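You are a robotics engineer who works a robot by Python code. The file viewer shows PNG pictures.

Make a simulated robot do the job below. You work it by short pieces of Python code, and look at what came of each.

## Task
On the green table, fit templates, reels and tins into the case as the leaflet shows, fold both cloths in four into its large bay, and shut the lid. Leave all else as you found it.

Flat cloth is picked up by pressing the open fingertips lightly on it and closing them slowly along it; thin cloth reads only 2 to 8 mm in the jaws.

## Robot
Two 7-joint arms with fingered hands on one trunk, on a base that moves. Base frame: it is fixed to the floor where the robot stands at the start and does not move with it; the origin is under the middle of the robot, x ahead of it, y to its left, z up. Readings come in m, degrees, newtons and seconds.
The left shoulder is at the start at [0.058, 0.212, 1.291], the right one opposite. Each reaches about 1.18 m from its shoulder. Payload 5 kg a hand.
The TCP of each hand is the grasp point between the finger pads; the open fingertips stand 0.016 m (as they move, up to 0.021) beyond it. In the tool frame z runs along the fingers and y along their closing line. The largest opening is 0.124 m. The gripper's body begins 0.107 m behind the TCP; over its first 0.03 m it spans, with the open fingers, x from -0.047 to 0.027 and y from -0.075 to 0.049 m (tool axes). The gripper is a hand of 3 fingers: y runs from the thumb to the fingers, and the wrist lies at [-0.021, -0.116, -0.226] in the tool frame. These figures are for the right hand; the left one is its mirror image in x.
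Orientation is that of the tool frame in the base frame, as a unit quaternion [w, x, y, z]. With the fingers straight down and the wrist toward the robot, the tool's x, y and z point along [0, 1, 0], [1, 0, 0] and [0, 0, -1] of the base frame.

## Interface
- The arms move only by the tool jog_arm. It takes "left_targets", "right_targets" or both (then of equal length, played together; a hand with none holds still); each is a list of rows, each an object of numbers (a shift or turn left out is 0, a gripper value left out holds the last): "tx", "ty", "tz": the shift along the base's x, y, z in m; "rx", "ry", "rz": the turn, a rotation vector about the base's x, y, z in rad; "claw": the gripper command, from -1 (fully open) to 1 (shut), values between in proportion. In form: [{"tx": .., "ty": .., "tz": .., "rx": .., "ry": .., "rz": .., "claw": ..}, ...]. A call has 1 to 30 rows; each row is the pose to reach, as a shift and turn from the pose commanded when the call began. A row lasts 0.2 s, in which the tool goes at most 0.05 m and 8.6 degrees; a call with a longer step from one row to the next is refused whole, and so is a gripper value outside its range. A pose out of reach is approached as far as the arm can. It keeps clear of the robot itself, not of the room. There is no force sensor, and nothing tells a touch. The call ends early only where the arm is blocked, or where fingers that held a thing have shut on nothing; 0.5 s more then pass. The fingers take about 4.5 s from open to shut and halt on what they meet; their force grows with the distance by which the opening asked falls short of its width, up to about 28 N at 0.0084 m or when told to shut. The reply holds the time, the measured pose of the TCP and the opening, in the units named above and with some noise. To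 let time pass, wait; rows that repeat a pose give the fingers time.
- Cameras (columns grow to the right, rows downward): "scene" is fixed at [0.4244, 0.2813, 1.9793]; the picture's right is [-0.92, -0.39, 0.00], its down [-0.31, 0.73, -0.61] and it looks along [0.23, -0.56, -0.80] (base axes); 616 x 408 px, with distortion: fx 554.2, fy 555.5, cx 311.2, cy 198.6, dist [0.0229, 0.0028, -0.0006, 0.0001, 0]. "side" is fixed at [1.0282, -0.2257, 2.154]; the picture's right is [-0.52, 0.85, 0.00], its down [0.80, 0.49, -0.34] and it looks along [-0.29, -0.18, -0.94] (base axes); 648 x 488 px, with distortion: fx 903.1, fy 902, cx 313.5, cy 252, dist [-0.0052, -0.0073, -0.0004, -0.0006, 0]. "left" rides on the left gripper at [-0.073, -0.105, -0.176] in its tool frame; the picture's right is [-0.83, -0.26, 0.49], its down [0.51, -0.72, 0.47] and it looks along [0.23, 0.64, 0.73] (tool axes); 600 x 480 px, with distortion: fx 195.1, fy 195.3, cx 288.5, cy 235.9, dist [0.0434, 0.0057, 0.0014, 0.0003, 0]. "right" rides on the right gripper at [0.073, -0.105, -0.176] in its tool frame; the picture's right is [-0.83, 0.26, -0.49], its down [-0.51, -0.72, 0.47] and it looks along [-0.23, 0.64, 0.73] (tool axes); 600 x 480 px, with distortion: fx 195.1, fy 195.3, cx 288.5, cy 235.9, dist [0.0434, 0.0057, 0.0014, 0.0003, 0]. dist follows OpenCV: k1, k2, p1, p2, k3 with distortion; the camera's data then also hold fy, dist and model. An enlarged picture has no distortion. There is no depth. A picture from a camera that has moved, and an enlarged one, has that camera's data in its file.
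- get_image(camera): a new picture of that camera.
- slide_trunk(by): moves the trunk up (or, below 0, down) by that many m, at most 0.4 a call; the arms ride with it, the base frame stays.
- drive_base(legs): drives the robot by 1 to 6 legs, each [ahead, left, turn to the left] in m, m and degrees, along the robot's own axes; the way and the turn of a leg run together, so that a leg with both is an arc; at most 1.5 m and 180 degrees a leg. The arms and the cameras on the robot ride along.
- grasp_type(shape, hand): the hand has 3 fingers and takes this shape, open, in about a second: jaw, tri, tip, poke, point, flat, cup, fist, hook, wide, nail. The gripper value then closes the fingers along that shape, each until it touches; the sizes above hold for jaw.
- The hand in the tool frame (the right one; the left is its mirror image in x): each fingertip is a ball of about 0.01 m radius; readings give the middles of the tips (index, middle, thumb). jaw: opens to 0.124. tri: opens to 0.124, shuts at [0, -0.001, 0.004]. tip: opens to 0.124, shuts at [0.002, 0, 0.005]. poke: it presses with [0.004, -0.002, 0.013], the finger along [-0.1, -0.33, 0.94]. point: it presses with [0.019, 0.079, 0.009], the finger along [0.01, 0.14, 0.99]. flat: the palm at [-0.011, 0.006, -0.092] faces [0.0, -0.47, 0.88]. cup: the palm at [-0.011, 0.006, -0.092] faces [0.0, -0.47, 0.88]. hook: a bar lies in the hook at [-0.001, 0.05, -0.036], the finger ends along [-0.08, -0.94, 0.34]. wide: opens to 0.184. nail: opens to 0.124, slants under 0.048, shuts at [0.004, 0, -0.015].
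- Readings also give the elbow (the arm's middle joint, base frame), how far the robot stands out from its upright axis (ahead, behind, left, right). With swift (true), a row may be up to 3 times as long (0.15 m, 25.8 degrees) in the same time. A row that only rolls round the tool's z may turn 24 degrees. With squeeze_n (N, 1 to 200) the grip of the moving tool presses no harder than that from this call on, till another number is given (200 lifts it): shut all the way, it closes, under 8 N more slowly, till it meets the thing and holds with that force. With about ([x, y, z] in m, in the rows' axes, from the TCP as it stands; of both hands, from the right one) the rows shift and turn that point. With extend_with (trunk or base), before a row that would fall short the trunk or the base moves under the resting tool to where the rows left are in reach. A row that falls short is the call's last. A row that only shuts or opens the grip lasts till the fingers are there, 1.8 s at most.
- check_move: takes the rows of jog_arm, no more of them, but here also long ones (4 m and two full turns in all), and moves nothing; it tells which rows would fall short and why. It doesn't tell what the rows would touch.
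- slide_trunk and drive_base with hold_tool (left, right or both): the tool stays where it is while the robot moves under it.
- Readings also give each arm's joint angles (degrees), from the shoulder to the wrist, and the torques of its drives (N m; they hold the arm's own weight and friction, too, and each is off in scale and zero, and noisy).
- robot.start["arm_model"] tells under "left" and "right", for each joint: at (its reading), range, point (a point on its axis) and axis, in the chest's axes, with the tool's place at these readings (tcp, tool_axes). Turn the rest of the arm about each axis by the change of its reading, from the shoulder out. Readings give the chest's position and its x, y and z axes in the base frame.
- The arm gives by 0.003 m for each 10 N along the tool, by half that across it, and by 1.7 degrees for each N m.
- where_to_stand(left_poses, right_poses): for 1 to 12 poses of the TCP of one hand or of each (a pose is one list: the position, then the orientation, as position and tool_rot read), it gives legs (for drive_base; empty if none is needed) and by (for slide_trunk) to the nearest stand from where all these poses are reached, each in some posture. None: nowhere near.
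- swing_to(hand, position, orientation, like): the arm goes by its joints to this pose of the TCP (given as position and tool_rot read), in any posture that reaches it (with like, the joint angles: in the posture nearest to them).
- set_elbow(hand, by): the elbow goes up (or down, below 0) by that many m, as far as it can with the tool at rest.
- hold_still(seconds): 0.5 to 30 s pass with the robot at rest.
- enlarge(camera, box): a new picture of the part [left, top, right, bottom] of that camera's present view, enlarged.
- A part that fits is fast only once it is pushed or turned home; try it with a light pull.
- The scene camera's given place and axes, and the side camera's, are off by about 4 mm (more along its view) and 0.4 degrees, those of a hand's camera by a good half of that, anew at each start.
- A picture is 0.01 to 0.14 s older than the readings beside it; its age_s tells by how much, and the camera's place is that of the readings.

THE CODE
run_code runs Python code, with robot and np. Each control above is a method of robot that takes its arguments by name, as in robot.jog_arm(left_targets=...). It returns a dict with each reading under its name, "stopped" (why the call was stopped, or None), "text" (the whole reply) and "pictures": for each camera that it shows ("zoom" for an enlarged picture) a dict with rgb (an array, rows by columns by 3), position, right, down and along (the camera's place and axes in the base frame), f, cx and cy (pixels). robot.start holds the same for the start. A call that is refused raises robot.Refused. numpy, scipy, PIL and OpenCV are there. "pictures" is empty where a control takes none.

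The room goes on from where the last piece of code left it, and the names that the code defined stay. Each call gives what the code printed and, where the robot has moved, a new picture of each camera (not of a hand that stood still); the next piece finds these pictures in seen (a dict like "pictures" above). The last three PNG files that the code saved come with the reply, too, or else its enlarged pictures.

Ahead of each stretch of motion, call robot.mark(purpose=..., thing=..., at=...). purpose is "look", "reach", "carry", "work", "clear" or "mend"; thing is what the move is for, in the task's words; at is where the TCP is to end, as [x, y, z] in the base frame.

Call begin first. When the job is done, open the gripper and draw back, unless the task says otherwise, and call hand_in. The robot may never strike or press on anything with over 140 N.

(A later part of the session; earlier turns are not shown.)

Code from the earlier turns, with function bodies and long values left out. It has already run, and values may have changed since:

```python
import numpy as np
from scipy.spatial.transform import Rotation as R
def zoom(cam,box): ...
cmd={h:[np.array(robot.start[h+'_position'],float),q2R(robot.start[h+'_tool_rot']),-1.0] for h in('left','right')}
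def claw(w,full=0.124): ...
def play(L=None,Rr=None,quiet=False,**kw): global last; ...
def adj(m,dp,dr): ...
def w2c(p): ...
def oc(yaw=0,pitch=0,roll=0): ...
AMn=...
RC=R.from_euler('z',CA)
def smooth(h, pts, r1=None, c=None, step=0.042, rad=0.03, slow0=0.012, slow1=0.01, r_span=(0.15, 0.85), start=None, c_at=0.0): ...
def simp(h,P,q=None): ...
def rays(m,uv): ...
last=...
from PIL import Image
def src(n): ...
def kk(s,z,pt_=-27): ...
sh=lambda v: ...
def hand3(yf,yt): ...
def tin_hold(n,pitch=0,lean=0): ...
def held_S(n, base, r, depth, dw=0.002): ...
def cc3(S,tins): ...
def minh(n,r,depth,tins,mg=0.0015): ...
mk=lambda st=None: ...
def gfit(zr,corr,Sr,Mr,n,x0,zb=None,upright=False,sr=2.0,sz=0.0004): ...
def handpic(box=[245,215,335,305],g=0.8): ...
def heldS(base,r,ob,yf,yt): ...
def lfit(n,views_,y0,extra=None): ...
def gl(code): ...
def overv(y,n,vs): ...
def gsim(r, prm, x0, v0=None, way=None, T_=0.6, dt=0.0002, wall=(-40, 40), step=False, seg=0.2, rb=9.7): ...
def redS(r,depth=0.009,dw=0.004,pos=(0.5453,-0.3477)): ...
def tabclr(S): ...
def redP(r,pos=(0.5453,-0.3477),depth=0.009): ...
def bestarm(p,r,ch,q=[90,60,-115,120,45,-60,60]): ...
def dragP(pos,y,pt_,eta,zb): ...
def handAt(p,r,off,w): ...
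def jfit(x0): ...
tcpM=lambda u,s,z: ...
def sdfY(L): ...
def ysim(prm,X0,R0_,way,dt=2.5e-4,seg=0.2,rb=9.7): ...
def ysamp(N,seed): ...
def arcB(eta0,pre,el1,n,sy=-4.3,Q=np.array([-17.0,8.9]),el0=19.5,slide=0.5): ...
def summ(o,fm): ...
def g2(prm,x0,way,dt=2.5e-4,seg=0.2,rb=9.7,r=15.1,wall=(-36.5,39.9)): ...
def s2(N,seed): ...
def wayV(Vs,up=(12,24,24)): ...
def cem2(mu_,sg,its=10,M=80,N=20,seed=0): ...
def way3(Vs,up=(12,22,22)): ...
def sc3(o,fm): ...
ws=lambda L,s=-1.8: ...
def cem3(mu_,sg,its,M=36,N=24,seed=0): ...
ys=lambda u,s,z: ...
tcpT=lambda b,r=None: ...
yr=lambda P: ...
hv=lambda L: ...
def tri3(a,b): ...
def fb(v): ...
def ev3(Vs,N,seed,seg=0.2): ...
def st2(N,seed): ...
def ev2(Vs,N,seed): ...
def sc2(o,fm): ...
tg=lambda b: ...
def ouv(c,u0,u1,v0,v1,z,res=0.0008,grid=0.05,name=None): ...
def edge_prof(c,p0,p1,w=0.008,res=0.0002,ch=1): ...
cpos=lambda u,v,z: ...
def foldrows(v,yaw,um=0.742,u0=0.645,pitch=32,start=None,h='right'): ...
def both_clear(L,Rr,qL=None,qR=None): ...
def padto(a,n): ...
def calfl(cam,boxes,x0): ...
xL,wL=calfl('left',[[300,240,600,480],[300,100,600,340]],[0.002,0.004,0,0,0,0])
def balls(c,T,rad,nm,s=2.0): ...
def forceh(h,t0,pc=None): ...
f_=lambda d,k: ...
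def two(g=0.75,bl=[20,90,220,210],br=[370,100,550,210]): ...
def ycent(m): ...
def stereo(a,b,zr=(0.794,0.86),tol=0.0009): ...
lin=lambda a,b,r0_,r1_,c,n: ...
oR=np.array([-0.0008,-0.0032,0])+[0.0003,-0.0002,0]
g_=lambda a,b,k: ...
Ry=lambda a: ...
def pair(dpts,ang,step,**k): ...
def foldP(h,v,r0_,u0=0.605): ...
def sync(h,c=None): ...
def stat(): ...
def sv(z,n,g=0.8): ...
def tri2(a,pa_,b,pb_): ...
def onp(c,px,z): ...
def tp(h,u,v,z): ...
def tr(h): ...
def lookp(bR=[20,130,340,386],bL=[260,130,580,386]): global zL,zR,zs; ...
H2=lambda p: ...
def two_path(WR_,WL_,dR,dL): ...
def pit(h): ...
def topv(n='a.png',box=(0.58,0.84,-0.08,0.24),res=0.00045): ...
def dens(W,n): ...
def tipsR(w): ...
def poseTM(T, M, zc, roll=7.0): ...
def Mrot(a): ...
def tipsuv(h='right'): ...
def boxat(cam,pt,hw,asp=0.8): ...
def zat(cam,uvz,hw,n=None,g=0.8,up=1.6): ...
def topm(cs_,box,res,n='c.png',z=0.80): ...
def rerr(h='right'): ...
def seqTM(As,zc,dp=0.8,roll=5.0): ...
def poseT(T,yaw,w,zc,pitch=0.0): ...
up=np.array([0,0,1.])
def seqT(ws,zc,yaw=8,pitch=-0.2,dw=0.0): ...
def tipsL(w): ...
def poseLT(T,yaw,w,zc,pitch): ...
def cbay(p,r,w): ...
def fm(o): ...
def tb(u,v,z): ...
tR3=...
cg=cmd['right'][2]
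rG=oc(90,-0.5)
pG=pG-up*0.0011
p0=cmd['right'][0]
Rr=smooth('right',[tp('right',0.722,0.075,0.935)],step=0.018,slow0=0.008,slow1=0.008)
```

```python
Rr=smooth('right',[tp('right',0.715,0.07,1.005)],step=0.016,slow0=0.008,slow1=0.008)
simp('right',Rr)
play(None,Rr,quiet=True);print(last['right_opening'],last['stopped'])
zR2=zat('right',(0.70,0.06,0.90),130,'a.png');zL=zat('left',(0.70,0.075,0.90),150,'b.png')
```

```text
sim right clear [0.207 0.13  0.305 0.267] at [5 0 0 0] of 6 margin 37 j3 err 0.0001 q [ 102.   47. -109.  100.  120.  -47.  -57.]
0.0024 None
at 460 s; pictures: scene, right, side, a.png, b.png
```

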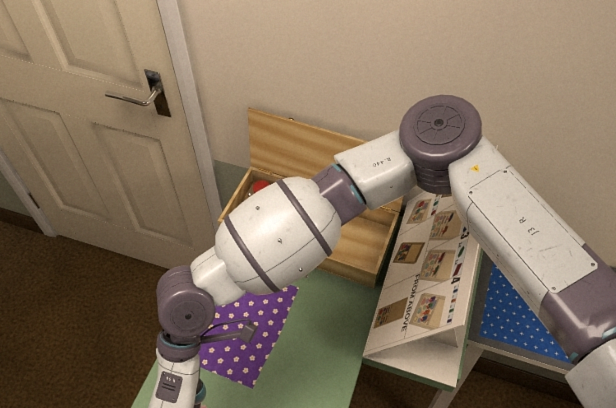

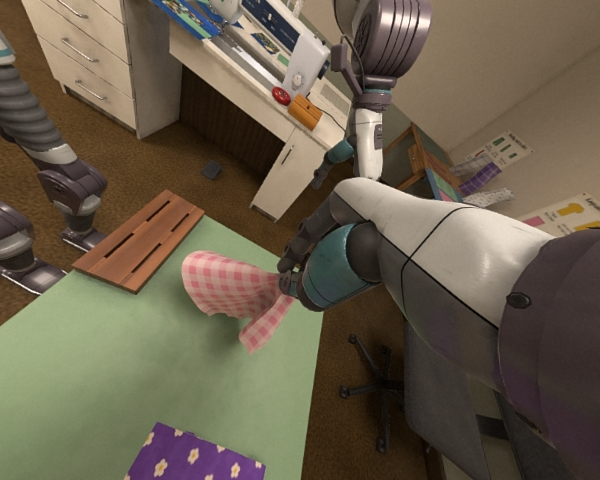

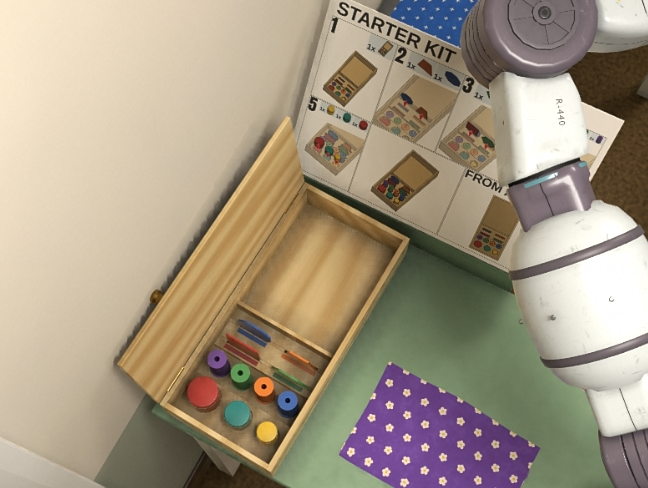

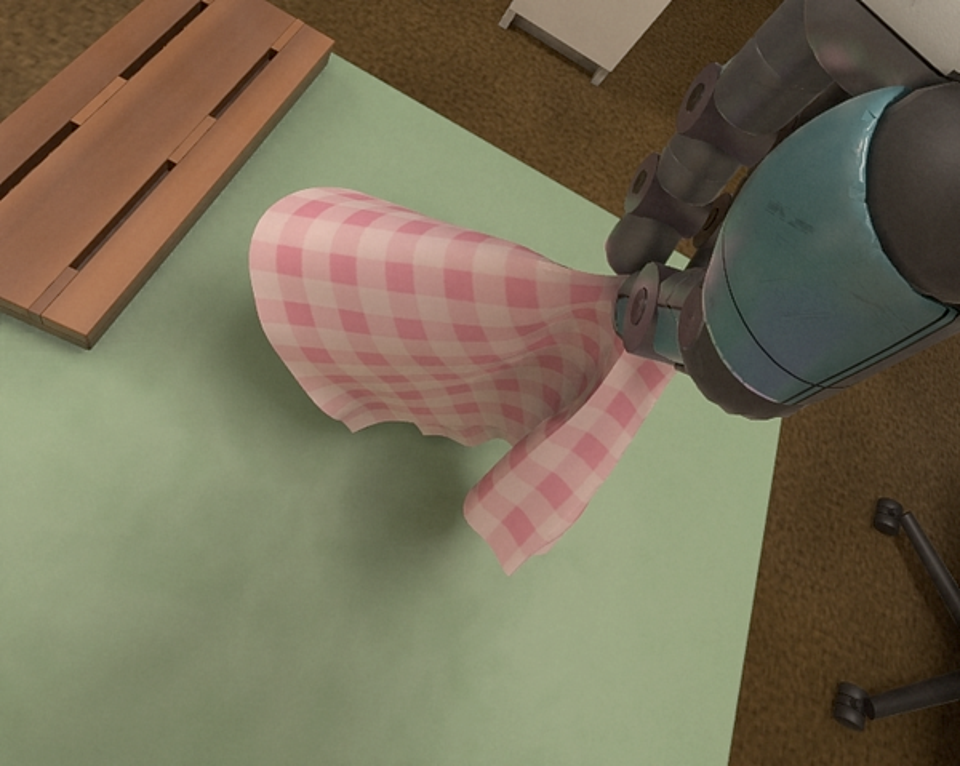

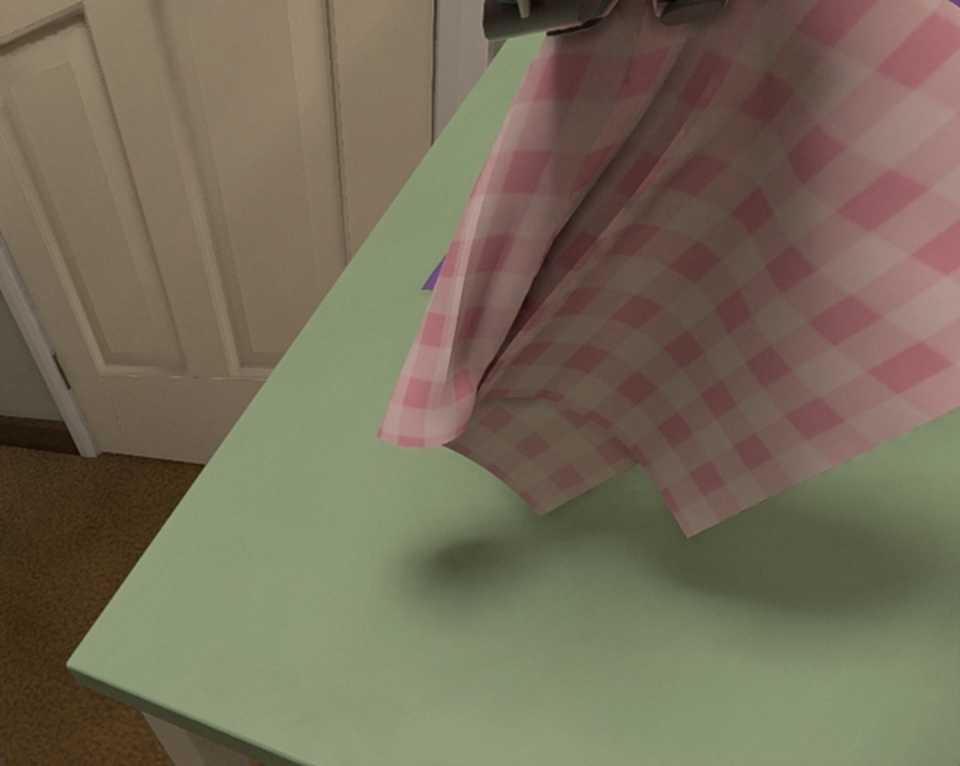

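```python
def onsph(c,px,C,rad):
    d=rays(c,np.array([px],float))[0];d/=np.linalg.norm(d);p=np.array(c['position']);b=d@(p-C);q=b*b-((p-C)@(p-C)-rad*rad)
    return [w2c(p+d*(-b+s*np.sqrt(max(q,0)))).round(4) for s in(-1,1)],round(float(q),5)
Cp=cmd['right'][0]+oR+cmd['right'][1].apply([0.003,0.002,0.002])-up*0.003;print(w2c(Cp))
f=lambda p:(p[0]/1.6,p[1]/1.6)
for nm,px,rad in(('ridge end',(262,215),0.136),('ridge end a',(250,262),0.138),('ridge end b',(300,191),0.138),('lobe -v',(510,575),0.128),('tip top',(353,432),0.186),('tip bot',(422,433),0.173)):
    print(nm,onsph(zR2,f(px),Cp,rad))
for nm,px,rad in(('lobe +v',(378,436),0.128),('tip bot',(541,515),0.173),('tip top',(688,537),0.186)):
    print(nm,onsph(zL,f(px),Cp,rad))
zR3=zat('right',(0.65,0.07,0.95),70,'a.png');zL3=adj(zoom('left',[400,0,600,200]),xL[:3],xL[3:]);sv(zL3,'b.png')
```

```text
[0.712 0.072 1.   ]
ridge end ([array([0.6275, 0.0045, 1.0825]), array([0.603 , 0.0715, 0.9188])], 0.00797)
ridge end a ([array([ 0.6297, -0.0014,  1.0829]), array([0.6078, 0.0585, 0.9106])], 0.00845)
ridge end b ([array([0.6303, 0.0063, 1.0898]), array([0.6073, 0.0886, 0.9117])], 0.00976)
lobe -v ([array([ 0.6744, -0.0201,  1.0805]), array([0.7372, 0.0078, 0.8922])], 0.01004)
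tip top ([array([ 0.6448, -0.0268,  1.1426]), array([0.6722, 0.0443, 0.8204])], 0.0274)
tip bot ([array([ 0.6495, -0.0226,  1.1306]), array([0.6982, 0.0534, 0.8286])], 0.02485)
lobe +v ([array([0.7262, 0.1954, 0.9691]), array([0.7656, 0.1216, 0.8949])], 0.00313)
tip bot ([array([0.676 , 0.2412, 1.0016]), array([0.7161, 0.09  , 0.828 ])], 0.01365)
tip top ([array([0.657 , 0.2494, 1.0106]), array([0.6692, 0.0834, 0.8194])], 0.01606)
b.png (479, 600, 3)
at 460 s; pictures: a.png, b.png
```

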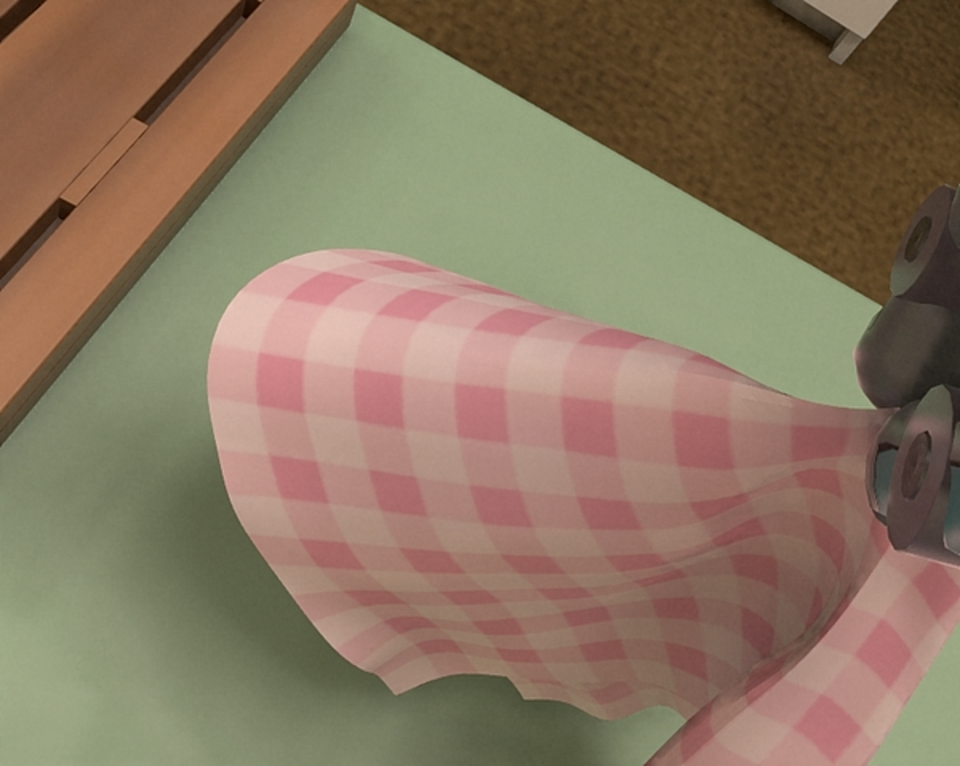

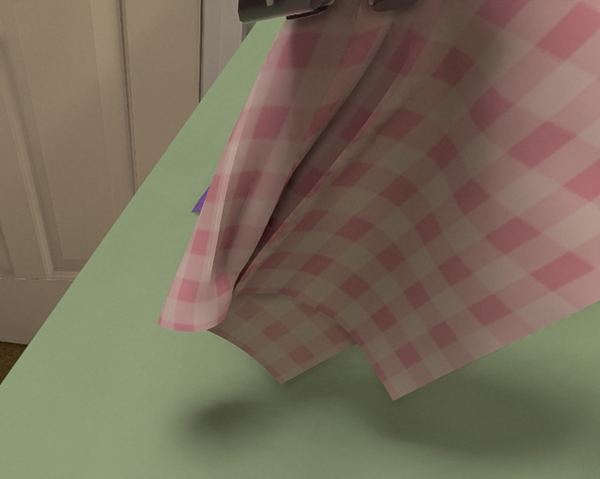

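```python
Rr=smooth('right',[tp('right',0.716,0.072,0.975),tp('right',0.722,0.073,0.94)],step=0.012,slow0=0.008,slow1=0.008)
robot.mark(purpose='mend',thing='pink cloth',at=[float(x) for x in Rr[-1][0]])
play(None,Rr,quiet=True);print(last['right_opening'],last['stopped'])
zR2=zat('right',(0.70,0.06,0.85),130,'a.png');zL=zat('left',(0.70,0.075,0.86),130,'b.png')
```

```text
0.0024 None
at 462 s; pictures: scene, right, side, a.png, b.png
```

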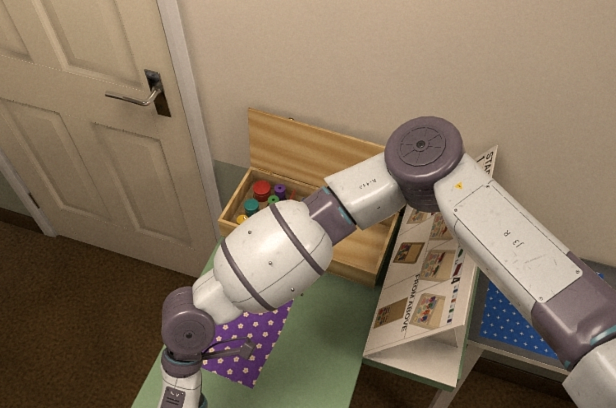

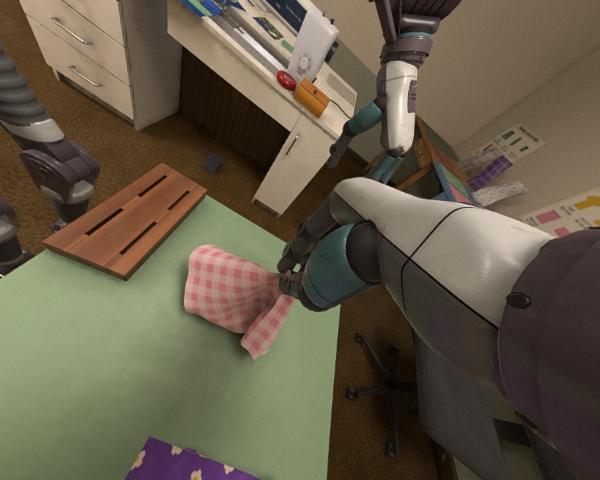

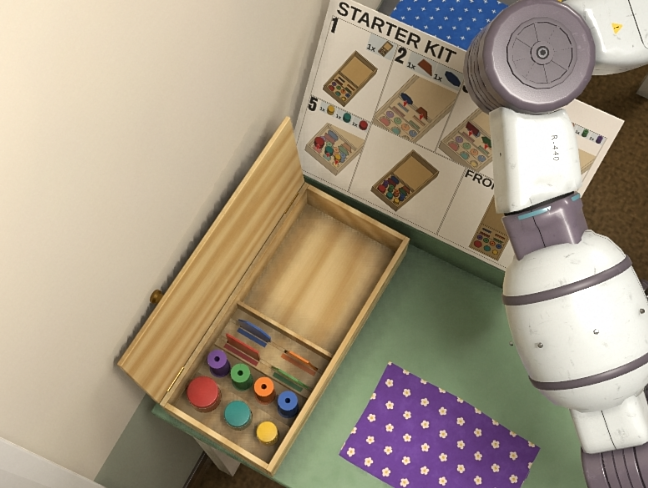

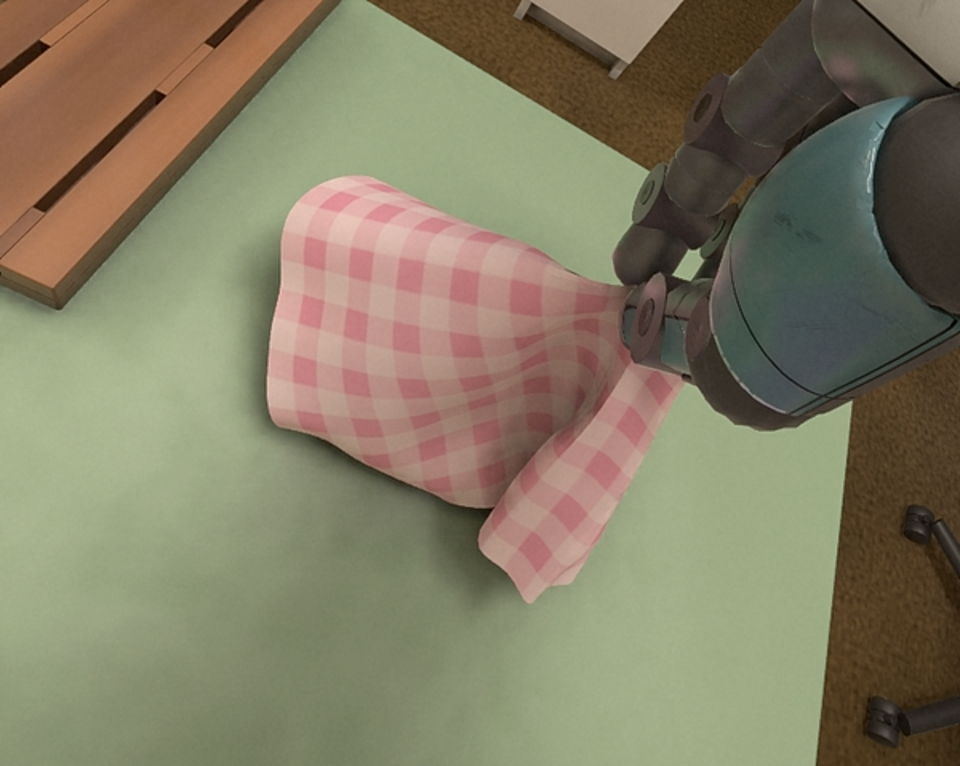

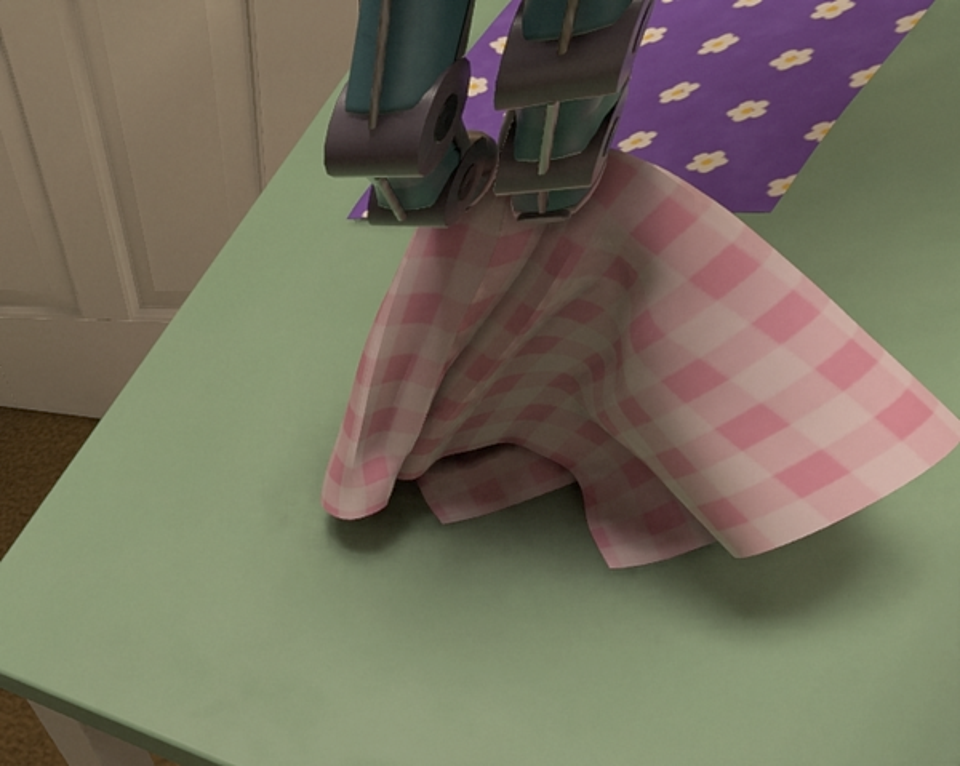

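```python
print(last['text'])
print(tr('right'),tr('left'))
a=zat('side',(0.70,0.05,0.83),130,'a.png')
b=zat('scene',(0.70,0.05,0.85),100,'b.png')
c=zat('left',(0.70,0.07,0.86),120,'c.png')
```

```text
t: 462.0
left_position: [0.7405, 0.3958, 0.9314]
left_tool_rot: [-0.021, 0.85, 0.526, -0.014]
left_opening: 0.0413
left_shape: jaw
left_fingertips: [[-0.0089, 0.0299, 0.0041], [0.0159, 0.0296, 0.0048], [0.0001, -0.0312, 0.0038]]
left_joint angles: [83.7, 54.6, -95.3, 110.0, 51.6, -48.2, 42.4]
left_joint torques: [25.24, 0.67, 15.81, 0.79, -0.44, 1.29, 0.5]
left_elbow: [0.4, 0.8039, 1.2791]
right_position: [0.7163, 0.1207, 0.9409]
right_tool_rot: [-0.001, -0.031, 0.999, 0.004]
right_opening: 0.0024
right_shape: jaw
right_fingertips: [[0.0085, 0.0102, 0.0037], [-0.0156, 0.0064, 0.0026], [0.0008, -0.0063, 0.0022]]
right_joint angles: [96.0, 44.6, -109.2, 96.1, 119.5, -44.0, -60.9]
right_joint torques: [38.11, -1.26, 16.9, 1.31, 0.99, 0.35, -0.01]
right_elbow: [0.47, -0.301, 1.3309]
right joints allow a turn about the tool's z of: [20.0, -140.0]
trunk travel left (down, up): [-0.55, 0.014]
robot x, y, heading: [0.089, 0.2242, -0.2]
stands out: [0.73, 0.26, 0.66, 0.62]
chest position: [0.0878, 0.2226, 1.3708]
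chest axes: [[0.9849, 0.0004, -0.173], [-0.0005, 1.0, 0.0], [0.173, 0.0001, 0.9849]]
[0.722 0.073 0.94 ] [0.77 0.35 0.93]
at 462 s; pictures: a.png, b.png, c.png
```

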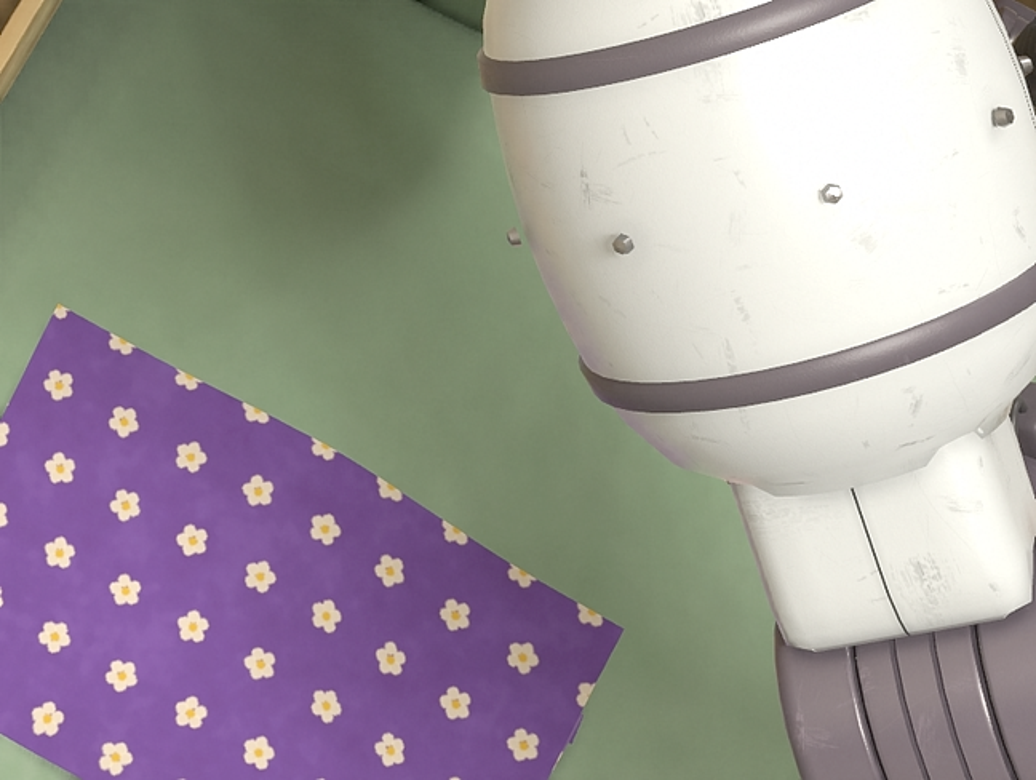

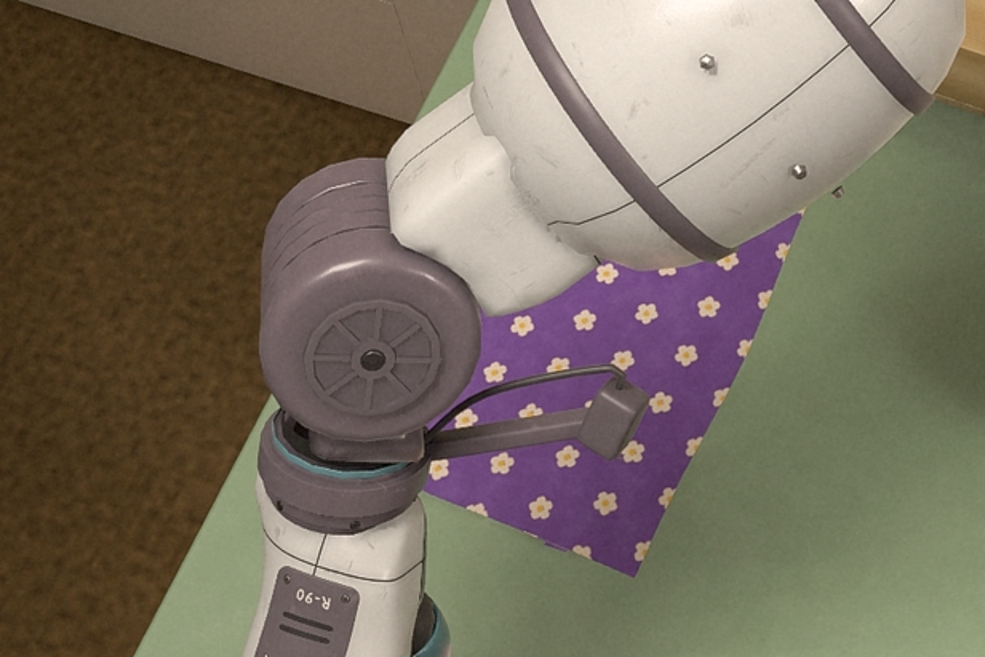

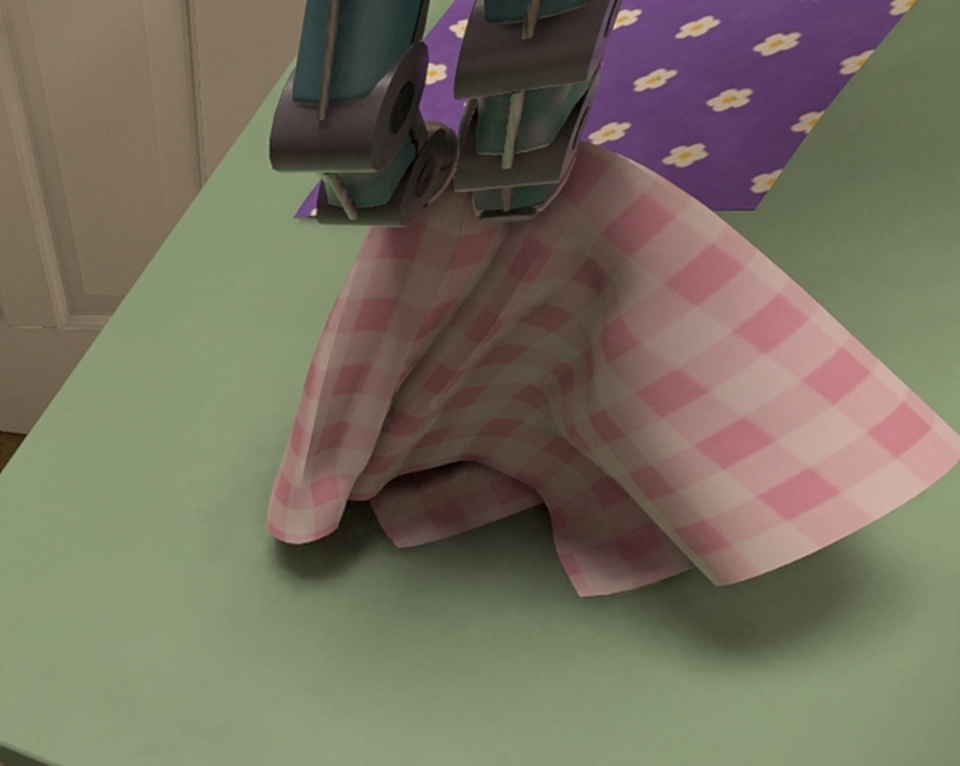

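```python
ims={c:robot.get_image(camera=c)['pictures'][c] for c in ['scene','side','left','right']}
def big(p,s): return Image.fromarray(p['rgb']).resize((int(p['rgb'].shape[1]*s),int(p['rgb'].shape[0]*s)),Image.BICUBIC)
W=Image.new('RGB',(1264,488));W.paste(big(ims['scene'],1),(0,0));W.paste(big(ims['side'],1),(616,0));W.save('a.png')
big(ims['left'],1.8).save('b.png');big(ims['right'],1.8).save('c.png')
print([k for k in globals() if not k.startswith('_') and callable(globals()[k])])
```

```text
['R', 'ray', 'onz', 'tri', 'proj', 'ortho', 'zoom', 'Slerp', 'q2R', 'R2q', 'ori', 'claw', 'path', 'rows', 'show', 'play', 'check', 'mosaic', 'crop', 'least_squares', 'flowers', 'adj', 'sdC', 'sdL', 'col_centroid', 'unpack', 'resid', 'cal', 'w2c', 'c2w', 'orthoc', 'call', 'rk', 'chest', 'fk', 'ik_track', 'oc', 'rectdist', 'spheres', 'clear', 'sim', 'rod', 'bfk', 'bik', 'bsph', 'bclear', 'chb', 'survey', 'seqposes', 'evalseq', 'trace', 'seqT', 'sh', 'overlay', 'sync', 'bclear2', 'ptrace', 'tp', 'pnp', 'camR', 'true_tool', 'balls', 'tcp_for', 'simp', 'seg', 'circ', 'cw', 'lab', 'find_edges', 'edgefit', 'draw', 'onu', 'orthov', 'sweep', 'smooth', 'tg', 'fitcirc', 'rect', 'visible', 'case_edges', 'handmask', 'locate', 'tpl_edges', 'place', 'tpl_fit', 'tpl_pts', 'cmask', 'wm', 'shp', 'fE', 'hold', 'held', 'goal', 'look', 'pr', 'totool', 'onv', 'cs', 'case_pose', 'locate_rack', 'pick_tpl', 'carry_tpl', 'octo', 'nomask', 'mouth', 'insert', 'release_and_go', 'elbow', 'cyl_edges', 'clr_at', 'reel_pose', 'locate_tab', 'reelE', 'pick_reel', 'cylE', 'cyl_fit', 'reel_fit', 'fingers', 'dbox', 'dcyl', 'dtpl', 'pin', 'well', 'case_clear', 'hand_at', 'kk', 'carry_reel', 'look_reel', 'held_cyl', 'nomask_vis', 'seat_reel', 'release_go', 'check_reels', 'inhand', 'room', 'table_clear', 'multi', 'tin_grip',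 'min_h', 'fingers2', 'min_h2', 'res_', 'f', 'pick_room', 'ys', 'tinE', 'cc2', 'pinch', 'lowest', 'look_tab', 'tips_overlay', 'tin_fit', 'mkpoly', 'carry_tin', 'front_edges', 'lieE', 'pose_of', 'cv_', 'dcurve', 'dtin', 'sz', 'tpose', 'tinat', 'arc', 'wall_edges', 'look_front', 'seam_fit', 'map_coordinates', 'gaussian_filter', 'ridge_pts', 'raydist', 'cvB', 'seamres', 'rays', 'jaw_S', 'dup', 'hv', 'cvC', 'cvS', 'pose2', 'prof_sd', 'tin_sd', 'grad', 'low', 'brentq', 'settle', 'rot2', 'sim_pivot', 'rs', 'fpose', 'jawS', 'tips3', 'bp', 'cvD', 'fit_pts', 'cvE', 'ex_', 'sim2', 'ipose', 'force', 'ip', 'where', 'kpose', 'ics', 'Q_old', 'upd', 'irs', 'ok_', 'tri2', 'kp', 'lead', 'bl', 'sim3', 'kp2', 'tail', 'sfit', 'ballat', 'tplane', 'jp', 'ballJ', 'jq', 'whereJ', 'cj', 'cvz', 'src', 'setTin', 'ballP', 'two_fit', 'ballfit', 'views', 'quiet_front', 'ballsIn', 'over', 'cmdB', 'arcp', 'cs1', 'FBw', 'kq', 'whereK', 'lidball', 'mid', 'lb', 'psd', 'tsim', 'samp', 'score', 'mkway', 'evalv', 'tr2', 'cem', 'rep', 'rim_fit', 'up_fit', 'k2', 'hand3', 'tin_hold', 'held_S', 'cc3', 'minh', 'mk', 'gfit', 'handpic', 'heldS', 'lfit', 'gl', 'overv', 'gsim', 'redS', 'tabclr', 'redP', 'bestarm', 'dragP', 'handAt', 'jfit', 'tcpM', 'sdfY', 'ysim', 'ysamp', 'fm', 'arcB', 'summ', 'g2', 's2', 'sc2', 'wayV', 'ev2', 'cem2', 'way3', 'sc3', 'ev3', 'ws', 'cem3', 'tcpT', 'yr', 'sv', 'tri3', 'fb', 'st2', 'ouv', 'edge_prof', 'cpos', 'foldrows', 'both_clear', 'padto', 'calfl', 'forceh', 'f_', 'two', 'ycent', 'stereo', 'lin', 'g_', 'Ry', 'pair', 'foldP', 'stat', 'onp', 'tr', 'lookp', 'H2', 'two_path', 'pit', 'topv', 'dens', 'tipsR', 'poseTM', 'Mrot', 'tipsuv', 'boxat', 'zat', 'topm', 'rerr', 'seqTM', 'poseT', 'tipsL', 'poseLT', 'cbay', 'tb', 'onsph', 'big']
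at 462 s; pictures: a.png, b.png, c.png
```

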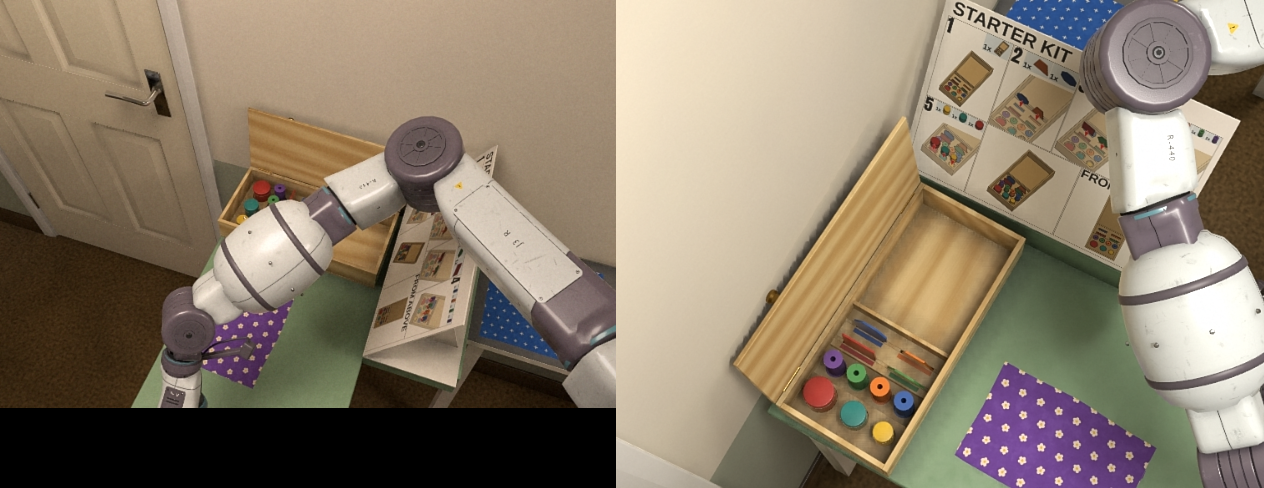

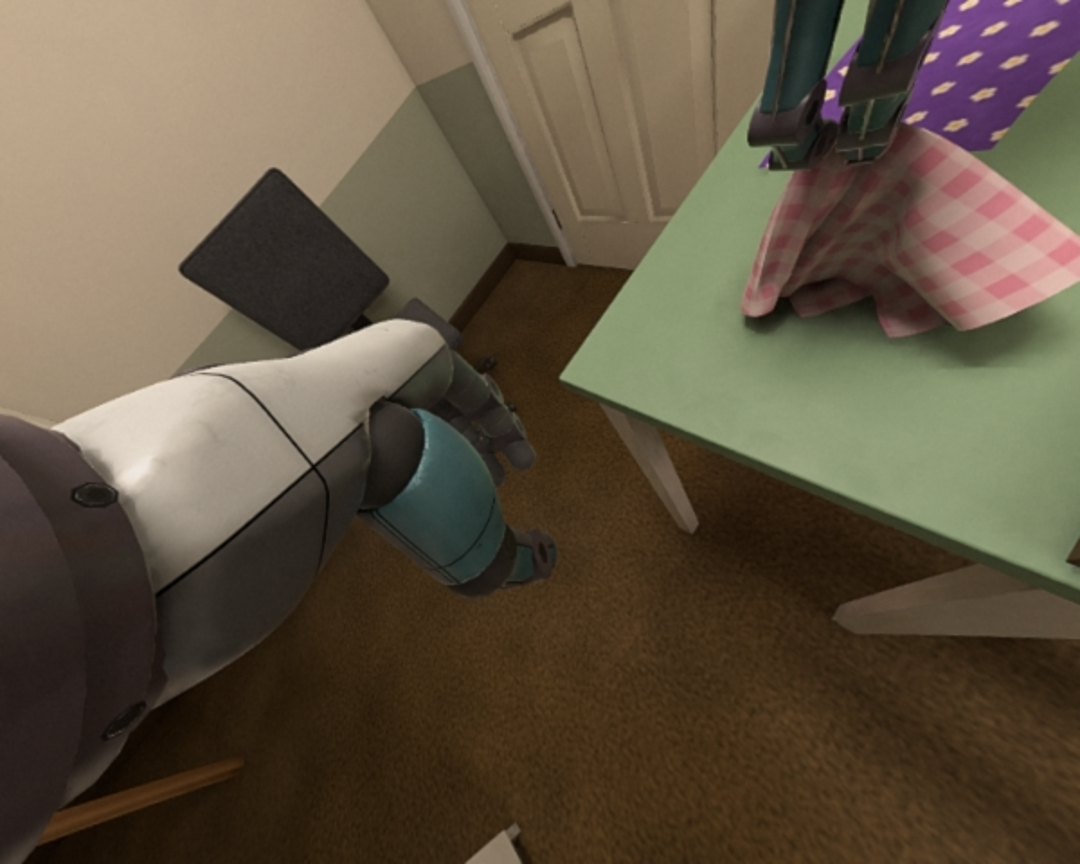

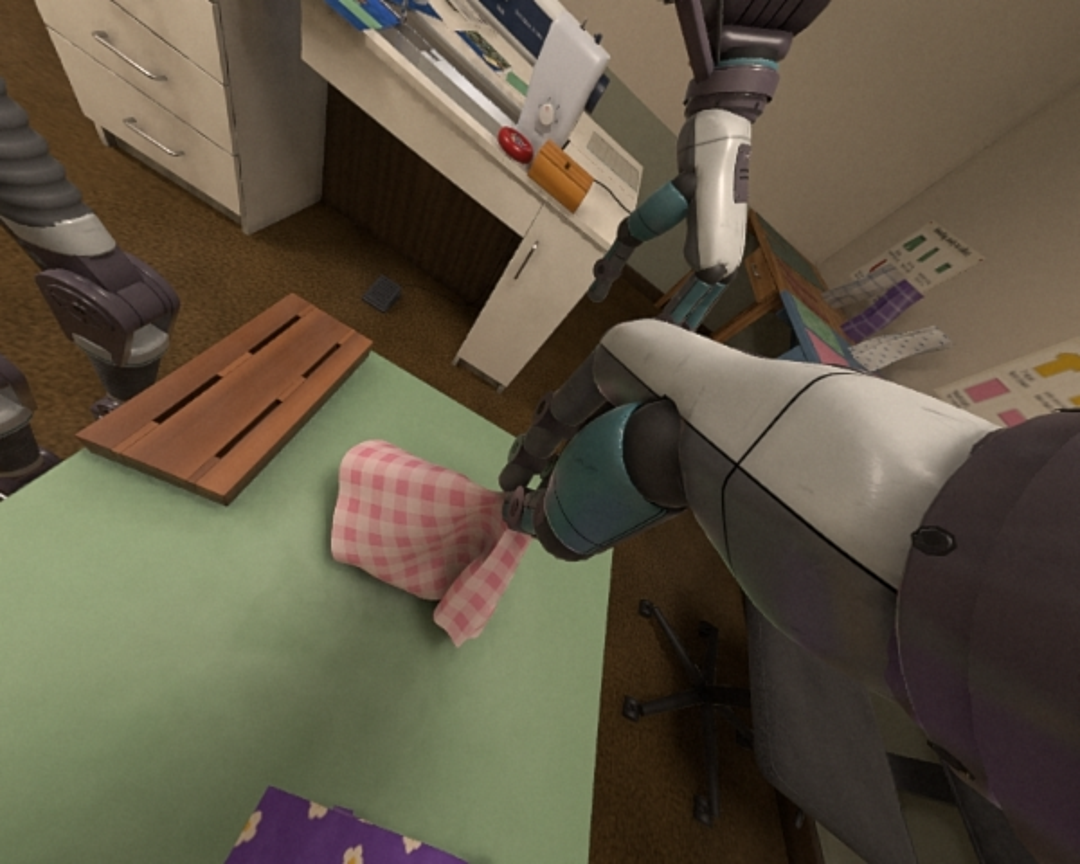

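```python
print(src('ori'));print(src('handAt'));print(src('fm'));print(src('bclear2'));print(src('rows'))
FT=np.array([-0.019,0.0776,-0.001])
def fl(u,v,z,r): return tp('left',u,v,z)-r.apply(FT)
rH=oc(0,-86)
print('finger dir',RC.inv().apply(rH.apply([-0.01,0.14,0.99])))
for yw in (0,-15,-30):
  for pt in (-86,-76):
    rH=oc(yw,pt)
    P=smooth('left',[tp('left',0.62,0.30,0.97),fl(0.58,0.13,0.89,rH)],r1=rH)
    P+=lin(P[-1][0],fl(0.66,0.13,0.89,rH),rH,rH,1,4)
    P+=lin(P[-1][0],fl(0.655,0.13,0.99,rH),rH,rH,1,4)
    P+=lin(P[-1][0],fl(0.655,0.13,0.92,rH),rH,rH,1,4)
    P+=lin(P[-1][0],fl(0.63,-0.04,0.822,rH),rH,rH,1,8)
    P+=lin(P[-1][0],fl(0.56,-0.04,0.84,rH),rH,rH,1,4)
    print(yw,pt,end=' ');simp('left',P)
```

```text
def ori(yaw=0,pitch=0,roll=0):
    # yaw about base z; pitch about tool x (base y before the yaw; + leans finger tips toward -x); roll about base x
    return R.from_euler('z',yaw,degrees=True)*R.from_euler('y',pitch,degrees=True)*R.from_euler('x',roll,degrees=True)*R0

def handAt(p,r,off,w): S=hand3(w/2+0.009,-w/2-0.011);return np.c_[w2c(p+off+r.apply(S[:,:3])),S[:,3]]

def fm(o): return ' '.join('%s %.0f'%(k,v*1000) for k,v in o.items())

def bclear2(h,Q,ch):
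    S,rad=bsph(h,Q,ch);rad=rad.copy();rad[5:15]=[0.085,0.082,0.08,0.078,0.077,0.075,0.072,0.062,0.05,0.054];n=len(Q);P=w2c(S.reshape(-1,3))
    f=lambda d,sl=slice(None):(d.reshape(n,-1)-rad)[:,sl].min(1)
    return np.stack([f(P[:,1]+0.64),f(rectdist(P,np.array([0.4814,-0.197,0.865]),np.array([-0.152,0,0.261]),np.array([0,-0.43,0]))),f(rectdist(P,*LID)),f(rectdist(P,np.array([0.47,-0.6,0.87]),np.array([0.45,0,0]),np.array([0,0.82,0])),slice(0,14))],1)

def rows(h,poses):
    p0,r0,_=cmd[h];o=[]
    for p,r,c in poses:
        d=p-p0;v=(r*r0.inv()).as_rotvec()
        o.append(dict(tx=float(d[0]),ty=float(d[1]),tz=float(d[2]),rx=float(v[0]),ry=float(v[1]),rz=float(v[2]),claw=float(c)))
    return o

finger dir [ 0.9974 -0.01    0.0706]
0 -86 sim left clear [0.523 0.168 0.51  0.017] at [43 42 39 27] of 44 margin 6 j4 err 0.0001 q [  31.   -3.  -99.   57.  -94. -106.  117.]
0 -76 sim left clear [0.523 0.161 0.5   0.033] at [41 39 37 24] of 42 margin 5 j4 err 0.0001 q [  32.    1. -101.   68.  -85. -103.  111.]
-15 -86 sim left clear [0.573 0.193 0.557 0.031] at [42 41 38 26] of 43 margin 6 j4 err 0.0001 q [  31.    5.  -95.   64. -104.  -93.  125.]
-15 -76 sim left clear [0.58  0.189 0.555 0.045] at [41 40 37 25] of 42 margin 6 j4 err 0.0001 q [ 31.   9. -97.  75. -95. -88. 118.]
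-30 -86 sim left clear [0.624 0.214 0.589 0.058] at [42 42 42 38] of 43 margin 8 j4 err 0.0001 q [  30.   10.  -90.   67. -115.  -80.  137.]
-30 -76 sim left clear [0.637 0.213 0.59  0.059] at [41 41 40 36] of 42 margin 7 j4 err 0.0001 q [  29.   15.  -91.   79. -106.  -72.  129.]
at 462 s; pictures: none, as the robot has not moved
```

```python
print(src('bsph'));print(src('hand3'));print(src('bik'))
print(AMn['left']['rg'])
FD=np.array([-0.01,0.14,0.99]);FD/=np.linalg.norm(FD)
def oh(yaw,down,roll):
    # finger along +u (yawed, tilted down), roll 0: tool y up; roll 180: y down
    z=FD;y=np.array([0,1.,0]);y-=z*(z@y);y/=np.linalg.norm(y);x=np.cross(y,z);B=np.c_[x,y,z]
    T=np.c_[[0,1,0],[0,0,1],[1,0,0]].astype(float)
    return RC*R.from_euler('z',yaw,degrees=True)*R.from_euler('y',down,degrees=True)*R.from_euler('x',roll,degrees=True)*R.from_matrix(T@B.T)
r=oh(0,10,130);print(RC.inv().apply(r.apply(FD)),RC.inv().apply(r.apply([0,1,0])),RC.inv().apply(r.apply(np.array([0.021,-0.116,-0.226])-FT)),RC.inv().apply(r.apply(np.array([-0.073,-0.105,-0.176])-FT)))
```

```text
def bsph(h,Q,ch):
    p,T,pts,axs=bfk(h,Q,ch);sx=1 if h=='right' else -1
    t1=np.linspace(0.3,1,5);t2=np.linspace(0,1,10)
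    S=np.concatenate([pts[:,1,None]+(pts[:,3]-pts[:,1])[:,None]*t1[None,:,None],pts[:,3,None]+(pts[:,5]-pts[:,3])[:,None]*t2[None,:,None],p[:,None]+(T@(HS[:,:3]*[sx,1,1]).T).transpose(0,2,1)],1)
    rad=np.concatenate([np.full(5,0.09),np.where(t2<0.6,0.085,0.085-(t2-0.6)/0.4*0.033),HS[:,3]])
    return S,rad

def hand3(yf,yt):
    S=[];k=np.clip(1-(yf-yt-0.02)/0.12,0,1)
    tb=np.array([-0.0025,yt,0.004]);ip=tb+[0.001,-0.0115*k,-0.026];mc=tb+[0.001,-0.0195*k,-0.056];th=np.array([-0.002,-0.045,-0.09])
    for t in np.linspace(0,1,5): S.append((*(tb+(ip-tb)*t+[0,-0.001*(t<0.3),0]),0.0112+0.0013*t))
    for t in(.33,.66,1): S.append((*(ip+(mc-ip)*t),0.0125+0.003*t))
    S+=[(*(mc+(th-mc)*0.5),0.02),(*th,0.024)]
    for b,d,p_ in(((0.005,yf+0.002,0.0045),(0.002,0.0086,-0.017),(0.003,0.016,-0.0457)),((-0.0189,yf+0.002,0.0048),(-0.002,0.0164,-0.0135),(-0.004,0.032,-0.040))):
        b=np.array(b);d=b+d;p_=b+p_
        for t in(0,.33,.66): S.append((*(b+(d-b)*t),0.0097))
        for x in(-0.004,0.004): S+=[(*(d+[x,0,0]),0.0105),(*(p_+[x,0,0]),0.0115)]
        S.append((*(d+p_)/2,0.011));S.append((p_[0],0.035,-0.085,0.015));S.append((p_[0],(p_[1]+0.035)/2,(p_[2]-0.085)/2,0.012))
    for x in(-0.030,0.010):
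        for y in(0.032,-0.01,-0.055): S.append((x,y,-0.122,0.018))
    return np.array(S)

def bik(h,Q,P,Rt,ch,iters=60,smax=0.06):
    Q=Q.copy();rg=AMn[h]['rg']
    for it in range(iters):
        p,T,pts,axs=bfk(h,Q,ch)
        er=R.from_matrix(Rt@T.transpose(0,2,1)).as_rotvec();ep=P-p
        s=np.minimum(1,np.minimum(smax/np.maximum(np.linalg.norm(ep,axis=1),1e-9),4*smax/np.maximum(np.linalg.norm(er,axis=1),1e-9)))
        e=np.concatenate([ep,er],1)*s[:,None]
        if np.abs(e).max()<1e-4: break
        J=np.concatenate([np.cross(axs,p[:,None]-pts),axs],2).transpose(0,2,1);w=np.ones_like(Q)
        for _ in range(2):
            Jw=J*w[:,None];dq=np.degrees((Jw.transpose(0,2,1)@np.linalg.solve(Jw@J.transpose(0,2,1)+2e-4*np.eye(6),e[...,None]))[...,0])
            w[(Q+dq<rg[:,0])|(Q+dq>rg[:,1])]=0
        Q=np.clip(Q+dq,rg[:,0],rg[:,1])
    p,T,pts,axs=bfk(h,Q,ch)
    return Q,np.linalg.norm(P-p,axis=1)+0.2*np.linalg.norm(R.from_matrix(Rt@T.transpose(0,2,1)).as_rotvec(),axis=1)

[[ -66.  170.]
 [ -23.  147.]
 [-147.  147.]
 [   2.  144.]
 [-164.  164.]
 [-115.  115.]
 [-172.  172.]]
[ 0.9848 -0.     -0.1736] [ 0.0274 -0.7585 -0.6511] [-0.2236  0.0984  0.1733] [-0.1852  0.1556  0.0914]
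at 462 s; pictures: none, as the robot has not moved
```

```python
def hangerpath(rH):
    P=smooth('left',[tp('left',0.62,0.30,0.97),fl(0.58,0.13,0.89,rH)],r1=rH);n0=len(P)
    P+=lin(P[-1][0],fl(0.68,0.13,0.89,rH),rH,rH,1,4)
    P+=lin(P[-1][0],fl(0.66,0.13,0.99,rH),rH,rH,1,4)
    P+=lin(P[-1][0],fl(0.66,0.13,0.92,rH),rH,rH,1,4)
    P+=lin(P[-1][0],fl(0.63,-0.04,0.822,rH),rH,rH,1,8)
    return P,n0
for yw in (0,-15):
  for dn in (8,20):
    for ro in (90,110,130,150,170):
        rH=oh(yw,dn,ro);P,n0=hangerpath(rH)
        print(yw,dn,ro,end=' ');simp('left',P)
```

```text
0 8 90 sim left clear [0.606 0.165 0.544 0.026] at [38 38 38 38] of 39 margin 5 j4 err 0.0001 q [  61.   17. -115.  105.  -46.  -78.   21.]
0 8 110 sim left clear [0.594 0.154 0.532 0.058] at [40 40 40 40] of 41 margin 5 j4 err 0.0001 q [  66.   15. -115.  109.  -30.  -79.   -1.]
0 8 130 sim left clear [0.578 0.14  0.516 0.091] at [42 42 42 42] of 43 margin 5 j4 err 0.0001 q [  71.   10. -115.  109.  -14.  -84.  -20.]
0 8 150 sim left clear [0.561 0.123 0.499 0.114] at [44 44 44 44] of 45 margin 6 j4 err 0.0001 q [  74.    4. -114.  106.    0.  -90.  -37.]
0 8 170 sim left clear [0.535 0.092 0.482 0.123] at [46 46 46 46] of 47 margin 9 j6 err 0.0001 q [  76.   -4. -115.  100.   12.  -95.  -52.]
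0 20 90 sim left clear [0.606 0.169 0.545 0.052] at [37 37 37 37] of 38 margin 5 j4 err 0.0001 q [  64.   19. -113.  110.  -31.  -74.   22.]
0 20 110 sim left clear [0.594 0.16  0.533 0.093] at [39 39 39 39] of 40 margin 5 j4 err 0.0001 q [  73.   15. -115.  112.  -14.  -75.    3.]
0 20 130 sim left clear [0.578 0.147 0.518 0.129] at [41 41 41 41] of 42 margin 5 j4 err 0.0001 q [  79.   10. -115.  111.    3.  -77.  -15.]
0 20 150 sim left clear [0.561 0.131 0.501 0.153] at [43 43 43 43] of 44 margin 6 j4 err 0.0001 q [  83.    3. -115.  107.   18.  -80.  -32.]
0 20 170 sim left clear [0.535 0.107 0.484 0.16 ] at [46 46 46 46] of 47 margin 10 j4 err 0.0001 q [  85.   -4. -116.  100.   30.  -85.  -50.]
-15 8 90 sim left clear [0.633 0.195 0.572 0.005] at [39 39 39 39] of 40 margin 6 j4 err 0.0001 q [  60.   25. -110.  106.  -54.  -56.   23.]
-15 8 110 sim left clear [0.621 0.183 0.56  0.049] at [41 41 41 41] of 42 margin 5 j4 err 0.0001 q [  69.   22. -115.  110.  -35.  -60.   -0.]
-15 8 130 sim left clear [0.606 0.168 0.544 0.087] at [43 43 43 43] of 44 margin 5 j4 err 0.0001 q [  72.   17. -115.  112.  -18.  -66.  -25.]
-15 8 150 sim left clear [0.589 0.151 0.527 0.112] at [45 45 45 45] of 46 margin 5 j4 err 0.0001 q [  75.   11. -114.  111.   -5.  -75.  -45.]
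-15 8 170 sim left clear [0.573 0.134 0.511 0.12 ] at [48 48 48 48] of 49 margin 6 j4 err 0.0001 q [  75.    4. -114.  107.    4.  -85.  -63.]
-15 20 90 sim left clear [0.63  0.195 0.57  0.041] at [38 38 38 38] of 39 margin 6 j4 err 0.0002 q [  64.   26. -109.  110.  -36.  -52.   18.]
-15 20 110 sim left clear [0.617 0.185 0.557 0.091] at [40 40 40 40] of 41 margin 5 j4 err 0.0001 q [  74.   22. -114.  112.  -17.  -56.   -2.]
-15 20 130 sim left clear [0.602 0.171 0.542 0.129] at [42 42 42 42] of 43 margin 5 j4 err 0.0001 q [  80.   16. -115.  112.    0.  -61.  -24.]
-15 20 150 sim left clear [0.585 0.154 0.525 0.153] at [45 45 45 45] of 46 margin 5 j4 err 0.0001 q [  83.   10. -115.  110.   14.  -68.  -44.]
-15 20 170 sim left clear [0.569 0.137 0.509 0.159] at [48 48 48 48] of 49 margin 7 j4 err 0.0001 q [  84.    2. -115.  105.   23.  -77.  -62.]
at 462 s; pictures: none, as the robot has not moved
```

```python
robot.mark(purpose='reach',thing='pink cloth',at=[float(x) for x in fl(0.60,0.13,0.89,oh(0,12,130))])
last=robot.grasp_type(shape='point',hand='left');print(last['text'])
cmd['left'][2]=-1
print(cmd['left'][0]-np.array(last['left_position']));rerr('left')
z=zat('right',(0.75,0.35,0.97),70,'a.png')
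```

```text
t: 464.0
left_position: [0.7403, 0.3959, 0.9313]
left_tool_rot: [-0.021, 0.85, 0.526, -0.014]
left_opening: 0.0
left_shape: point
left_fingertips: [[-0.0187, 0.0793, -0.0011], [0.0137, -0.0077, -0.0676], [-0.024, 0.0399, -0.032]]
left_joint angles: [83.7, 54.6, -95.4, 110.0, 51.6, -48.2, 42.4]
left_joint torques: [26.25, 0.51, 17.51, 0.99, -0.36, 1.33, 0.66]
left_elbow: [0.4, 0.8039, 1.2791]
right_position: [0.7163, 0.121, 0.941]
right_tool_rot: [-0.001, -0.031, 0.999, 0.004]
right_opening: 0.0024
right_shape: jaw
right_fingertips: [[0.0085, 0.0102, 0.0037], [-0.0156, 0.0064, 0.0026], [0.0008, -0.0063, 0.0022]]
right_joint angles: [96.0, 44.6, -109.2, 96.1, 119.5, -43.9, -60.9]
right_joint torques: [38.15, -0.29, 16.91, 1.58, 1.04, 0.3, 0.0]
right_elbow: [0.47, -0.301, 1.3309]
trunk travel left (down, up): [-0.55, 0.014]
robot x, y, heading: [0.089, 0.2242, -0.2]
stands out: [0.73, 0.26, 0.66, 0.62]
chest position: [0.0877, 0.2226, 1.3708]
chest axes: [[0.9849, 0.0005, -0.173], [-0.0005, 1.0, 0.0], [0.173, 0.0001, 0.9849]]
[ 0.0001  0.0004 -0.0013]
left rot err tool axes [-0.11 -0.09  0.1 ] pos err [-0.0001 -0.0004  0.0013]
at 464 s; pictures: scene, left, side, a.png
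```

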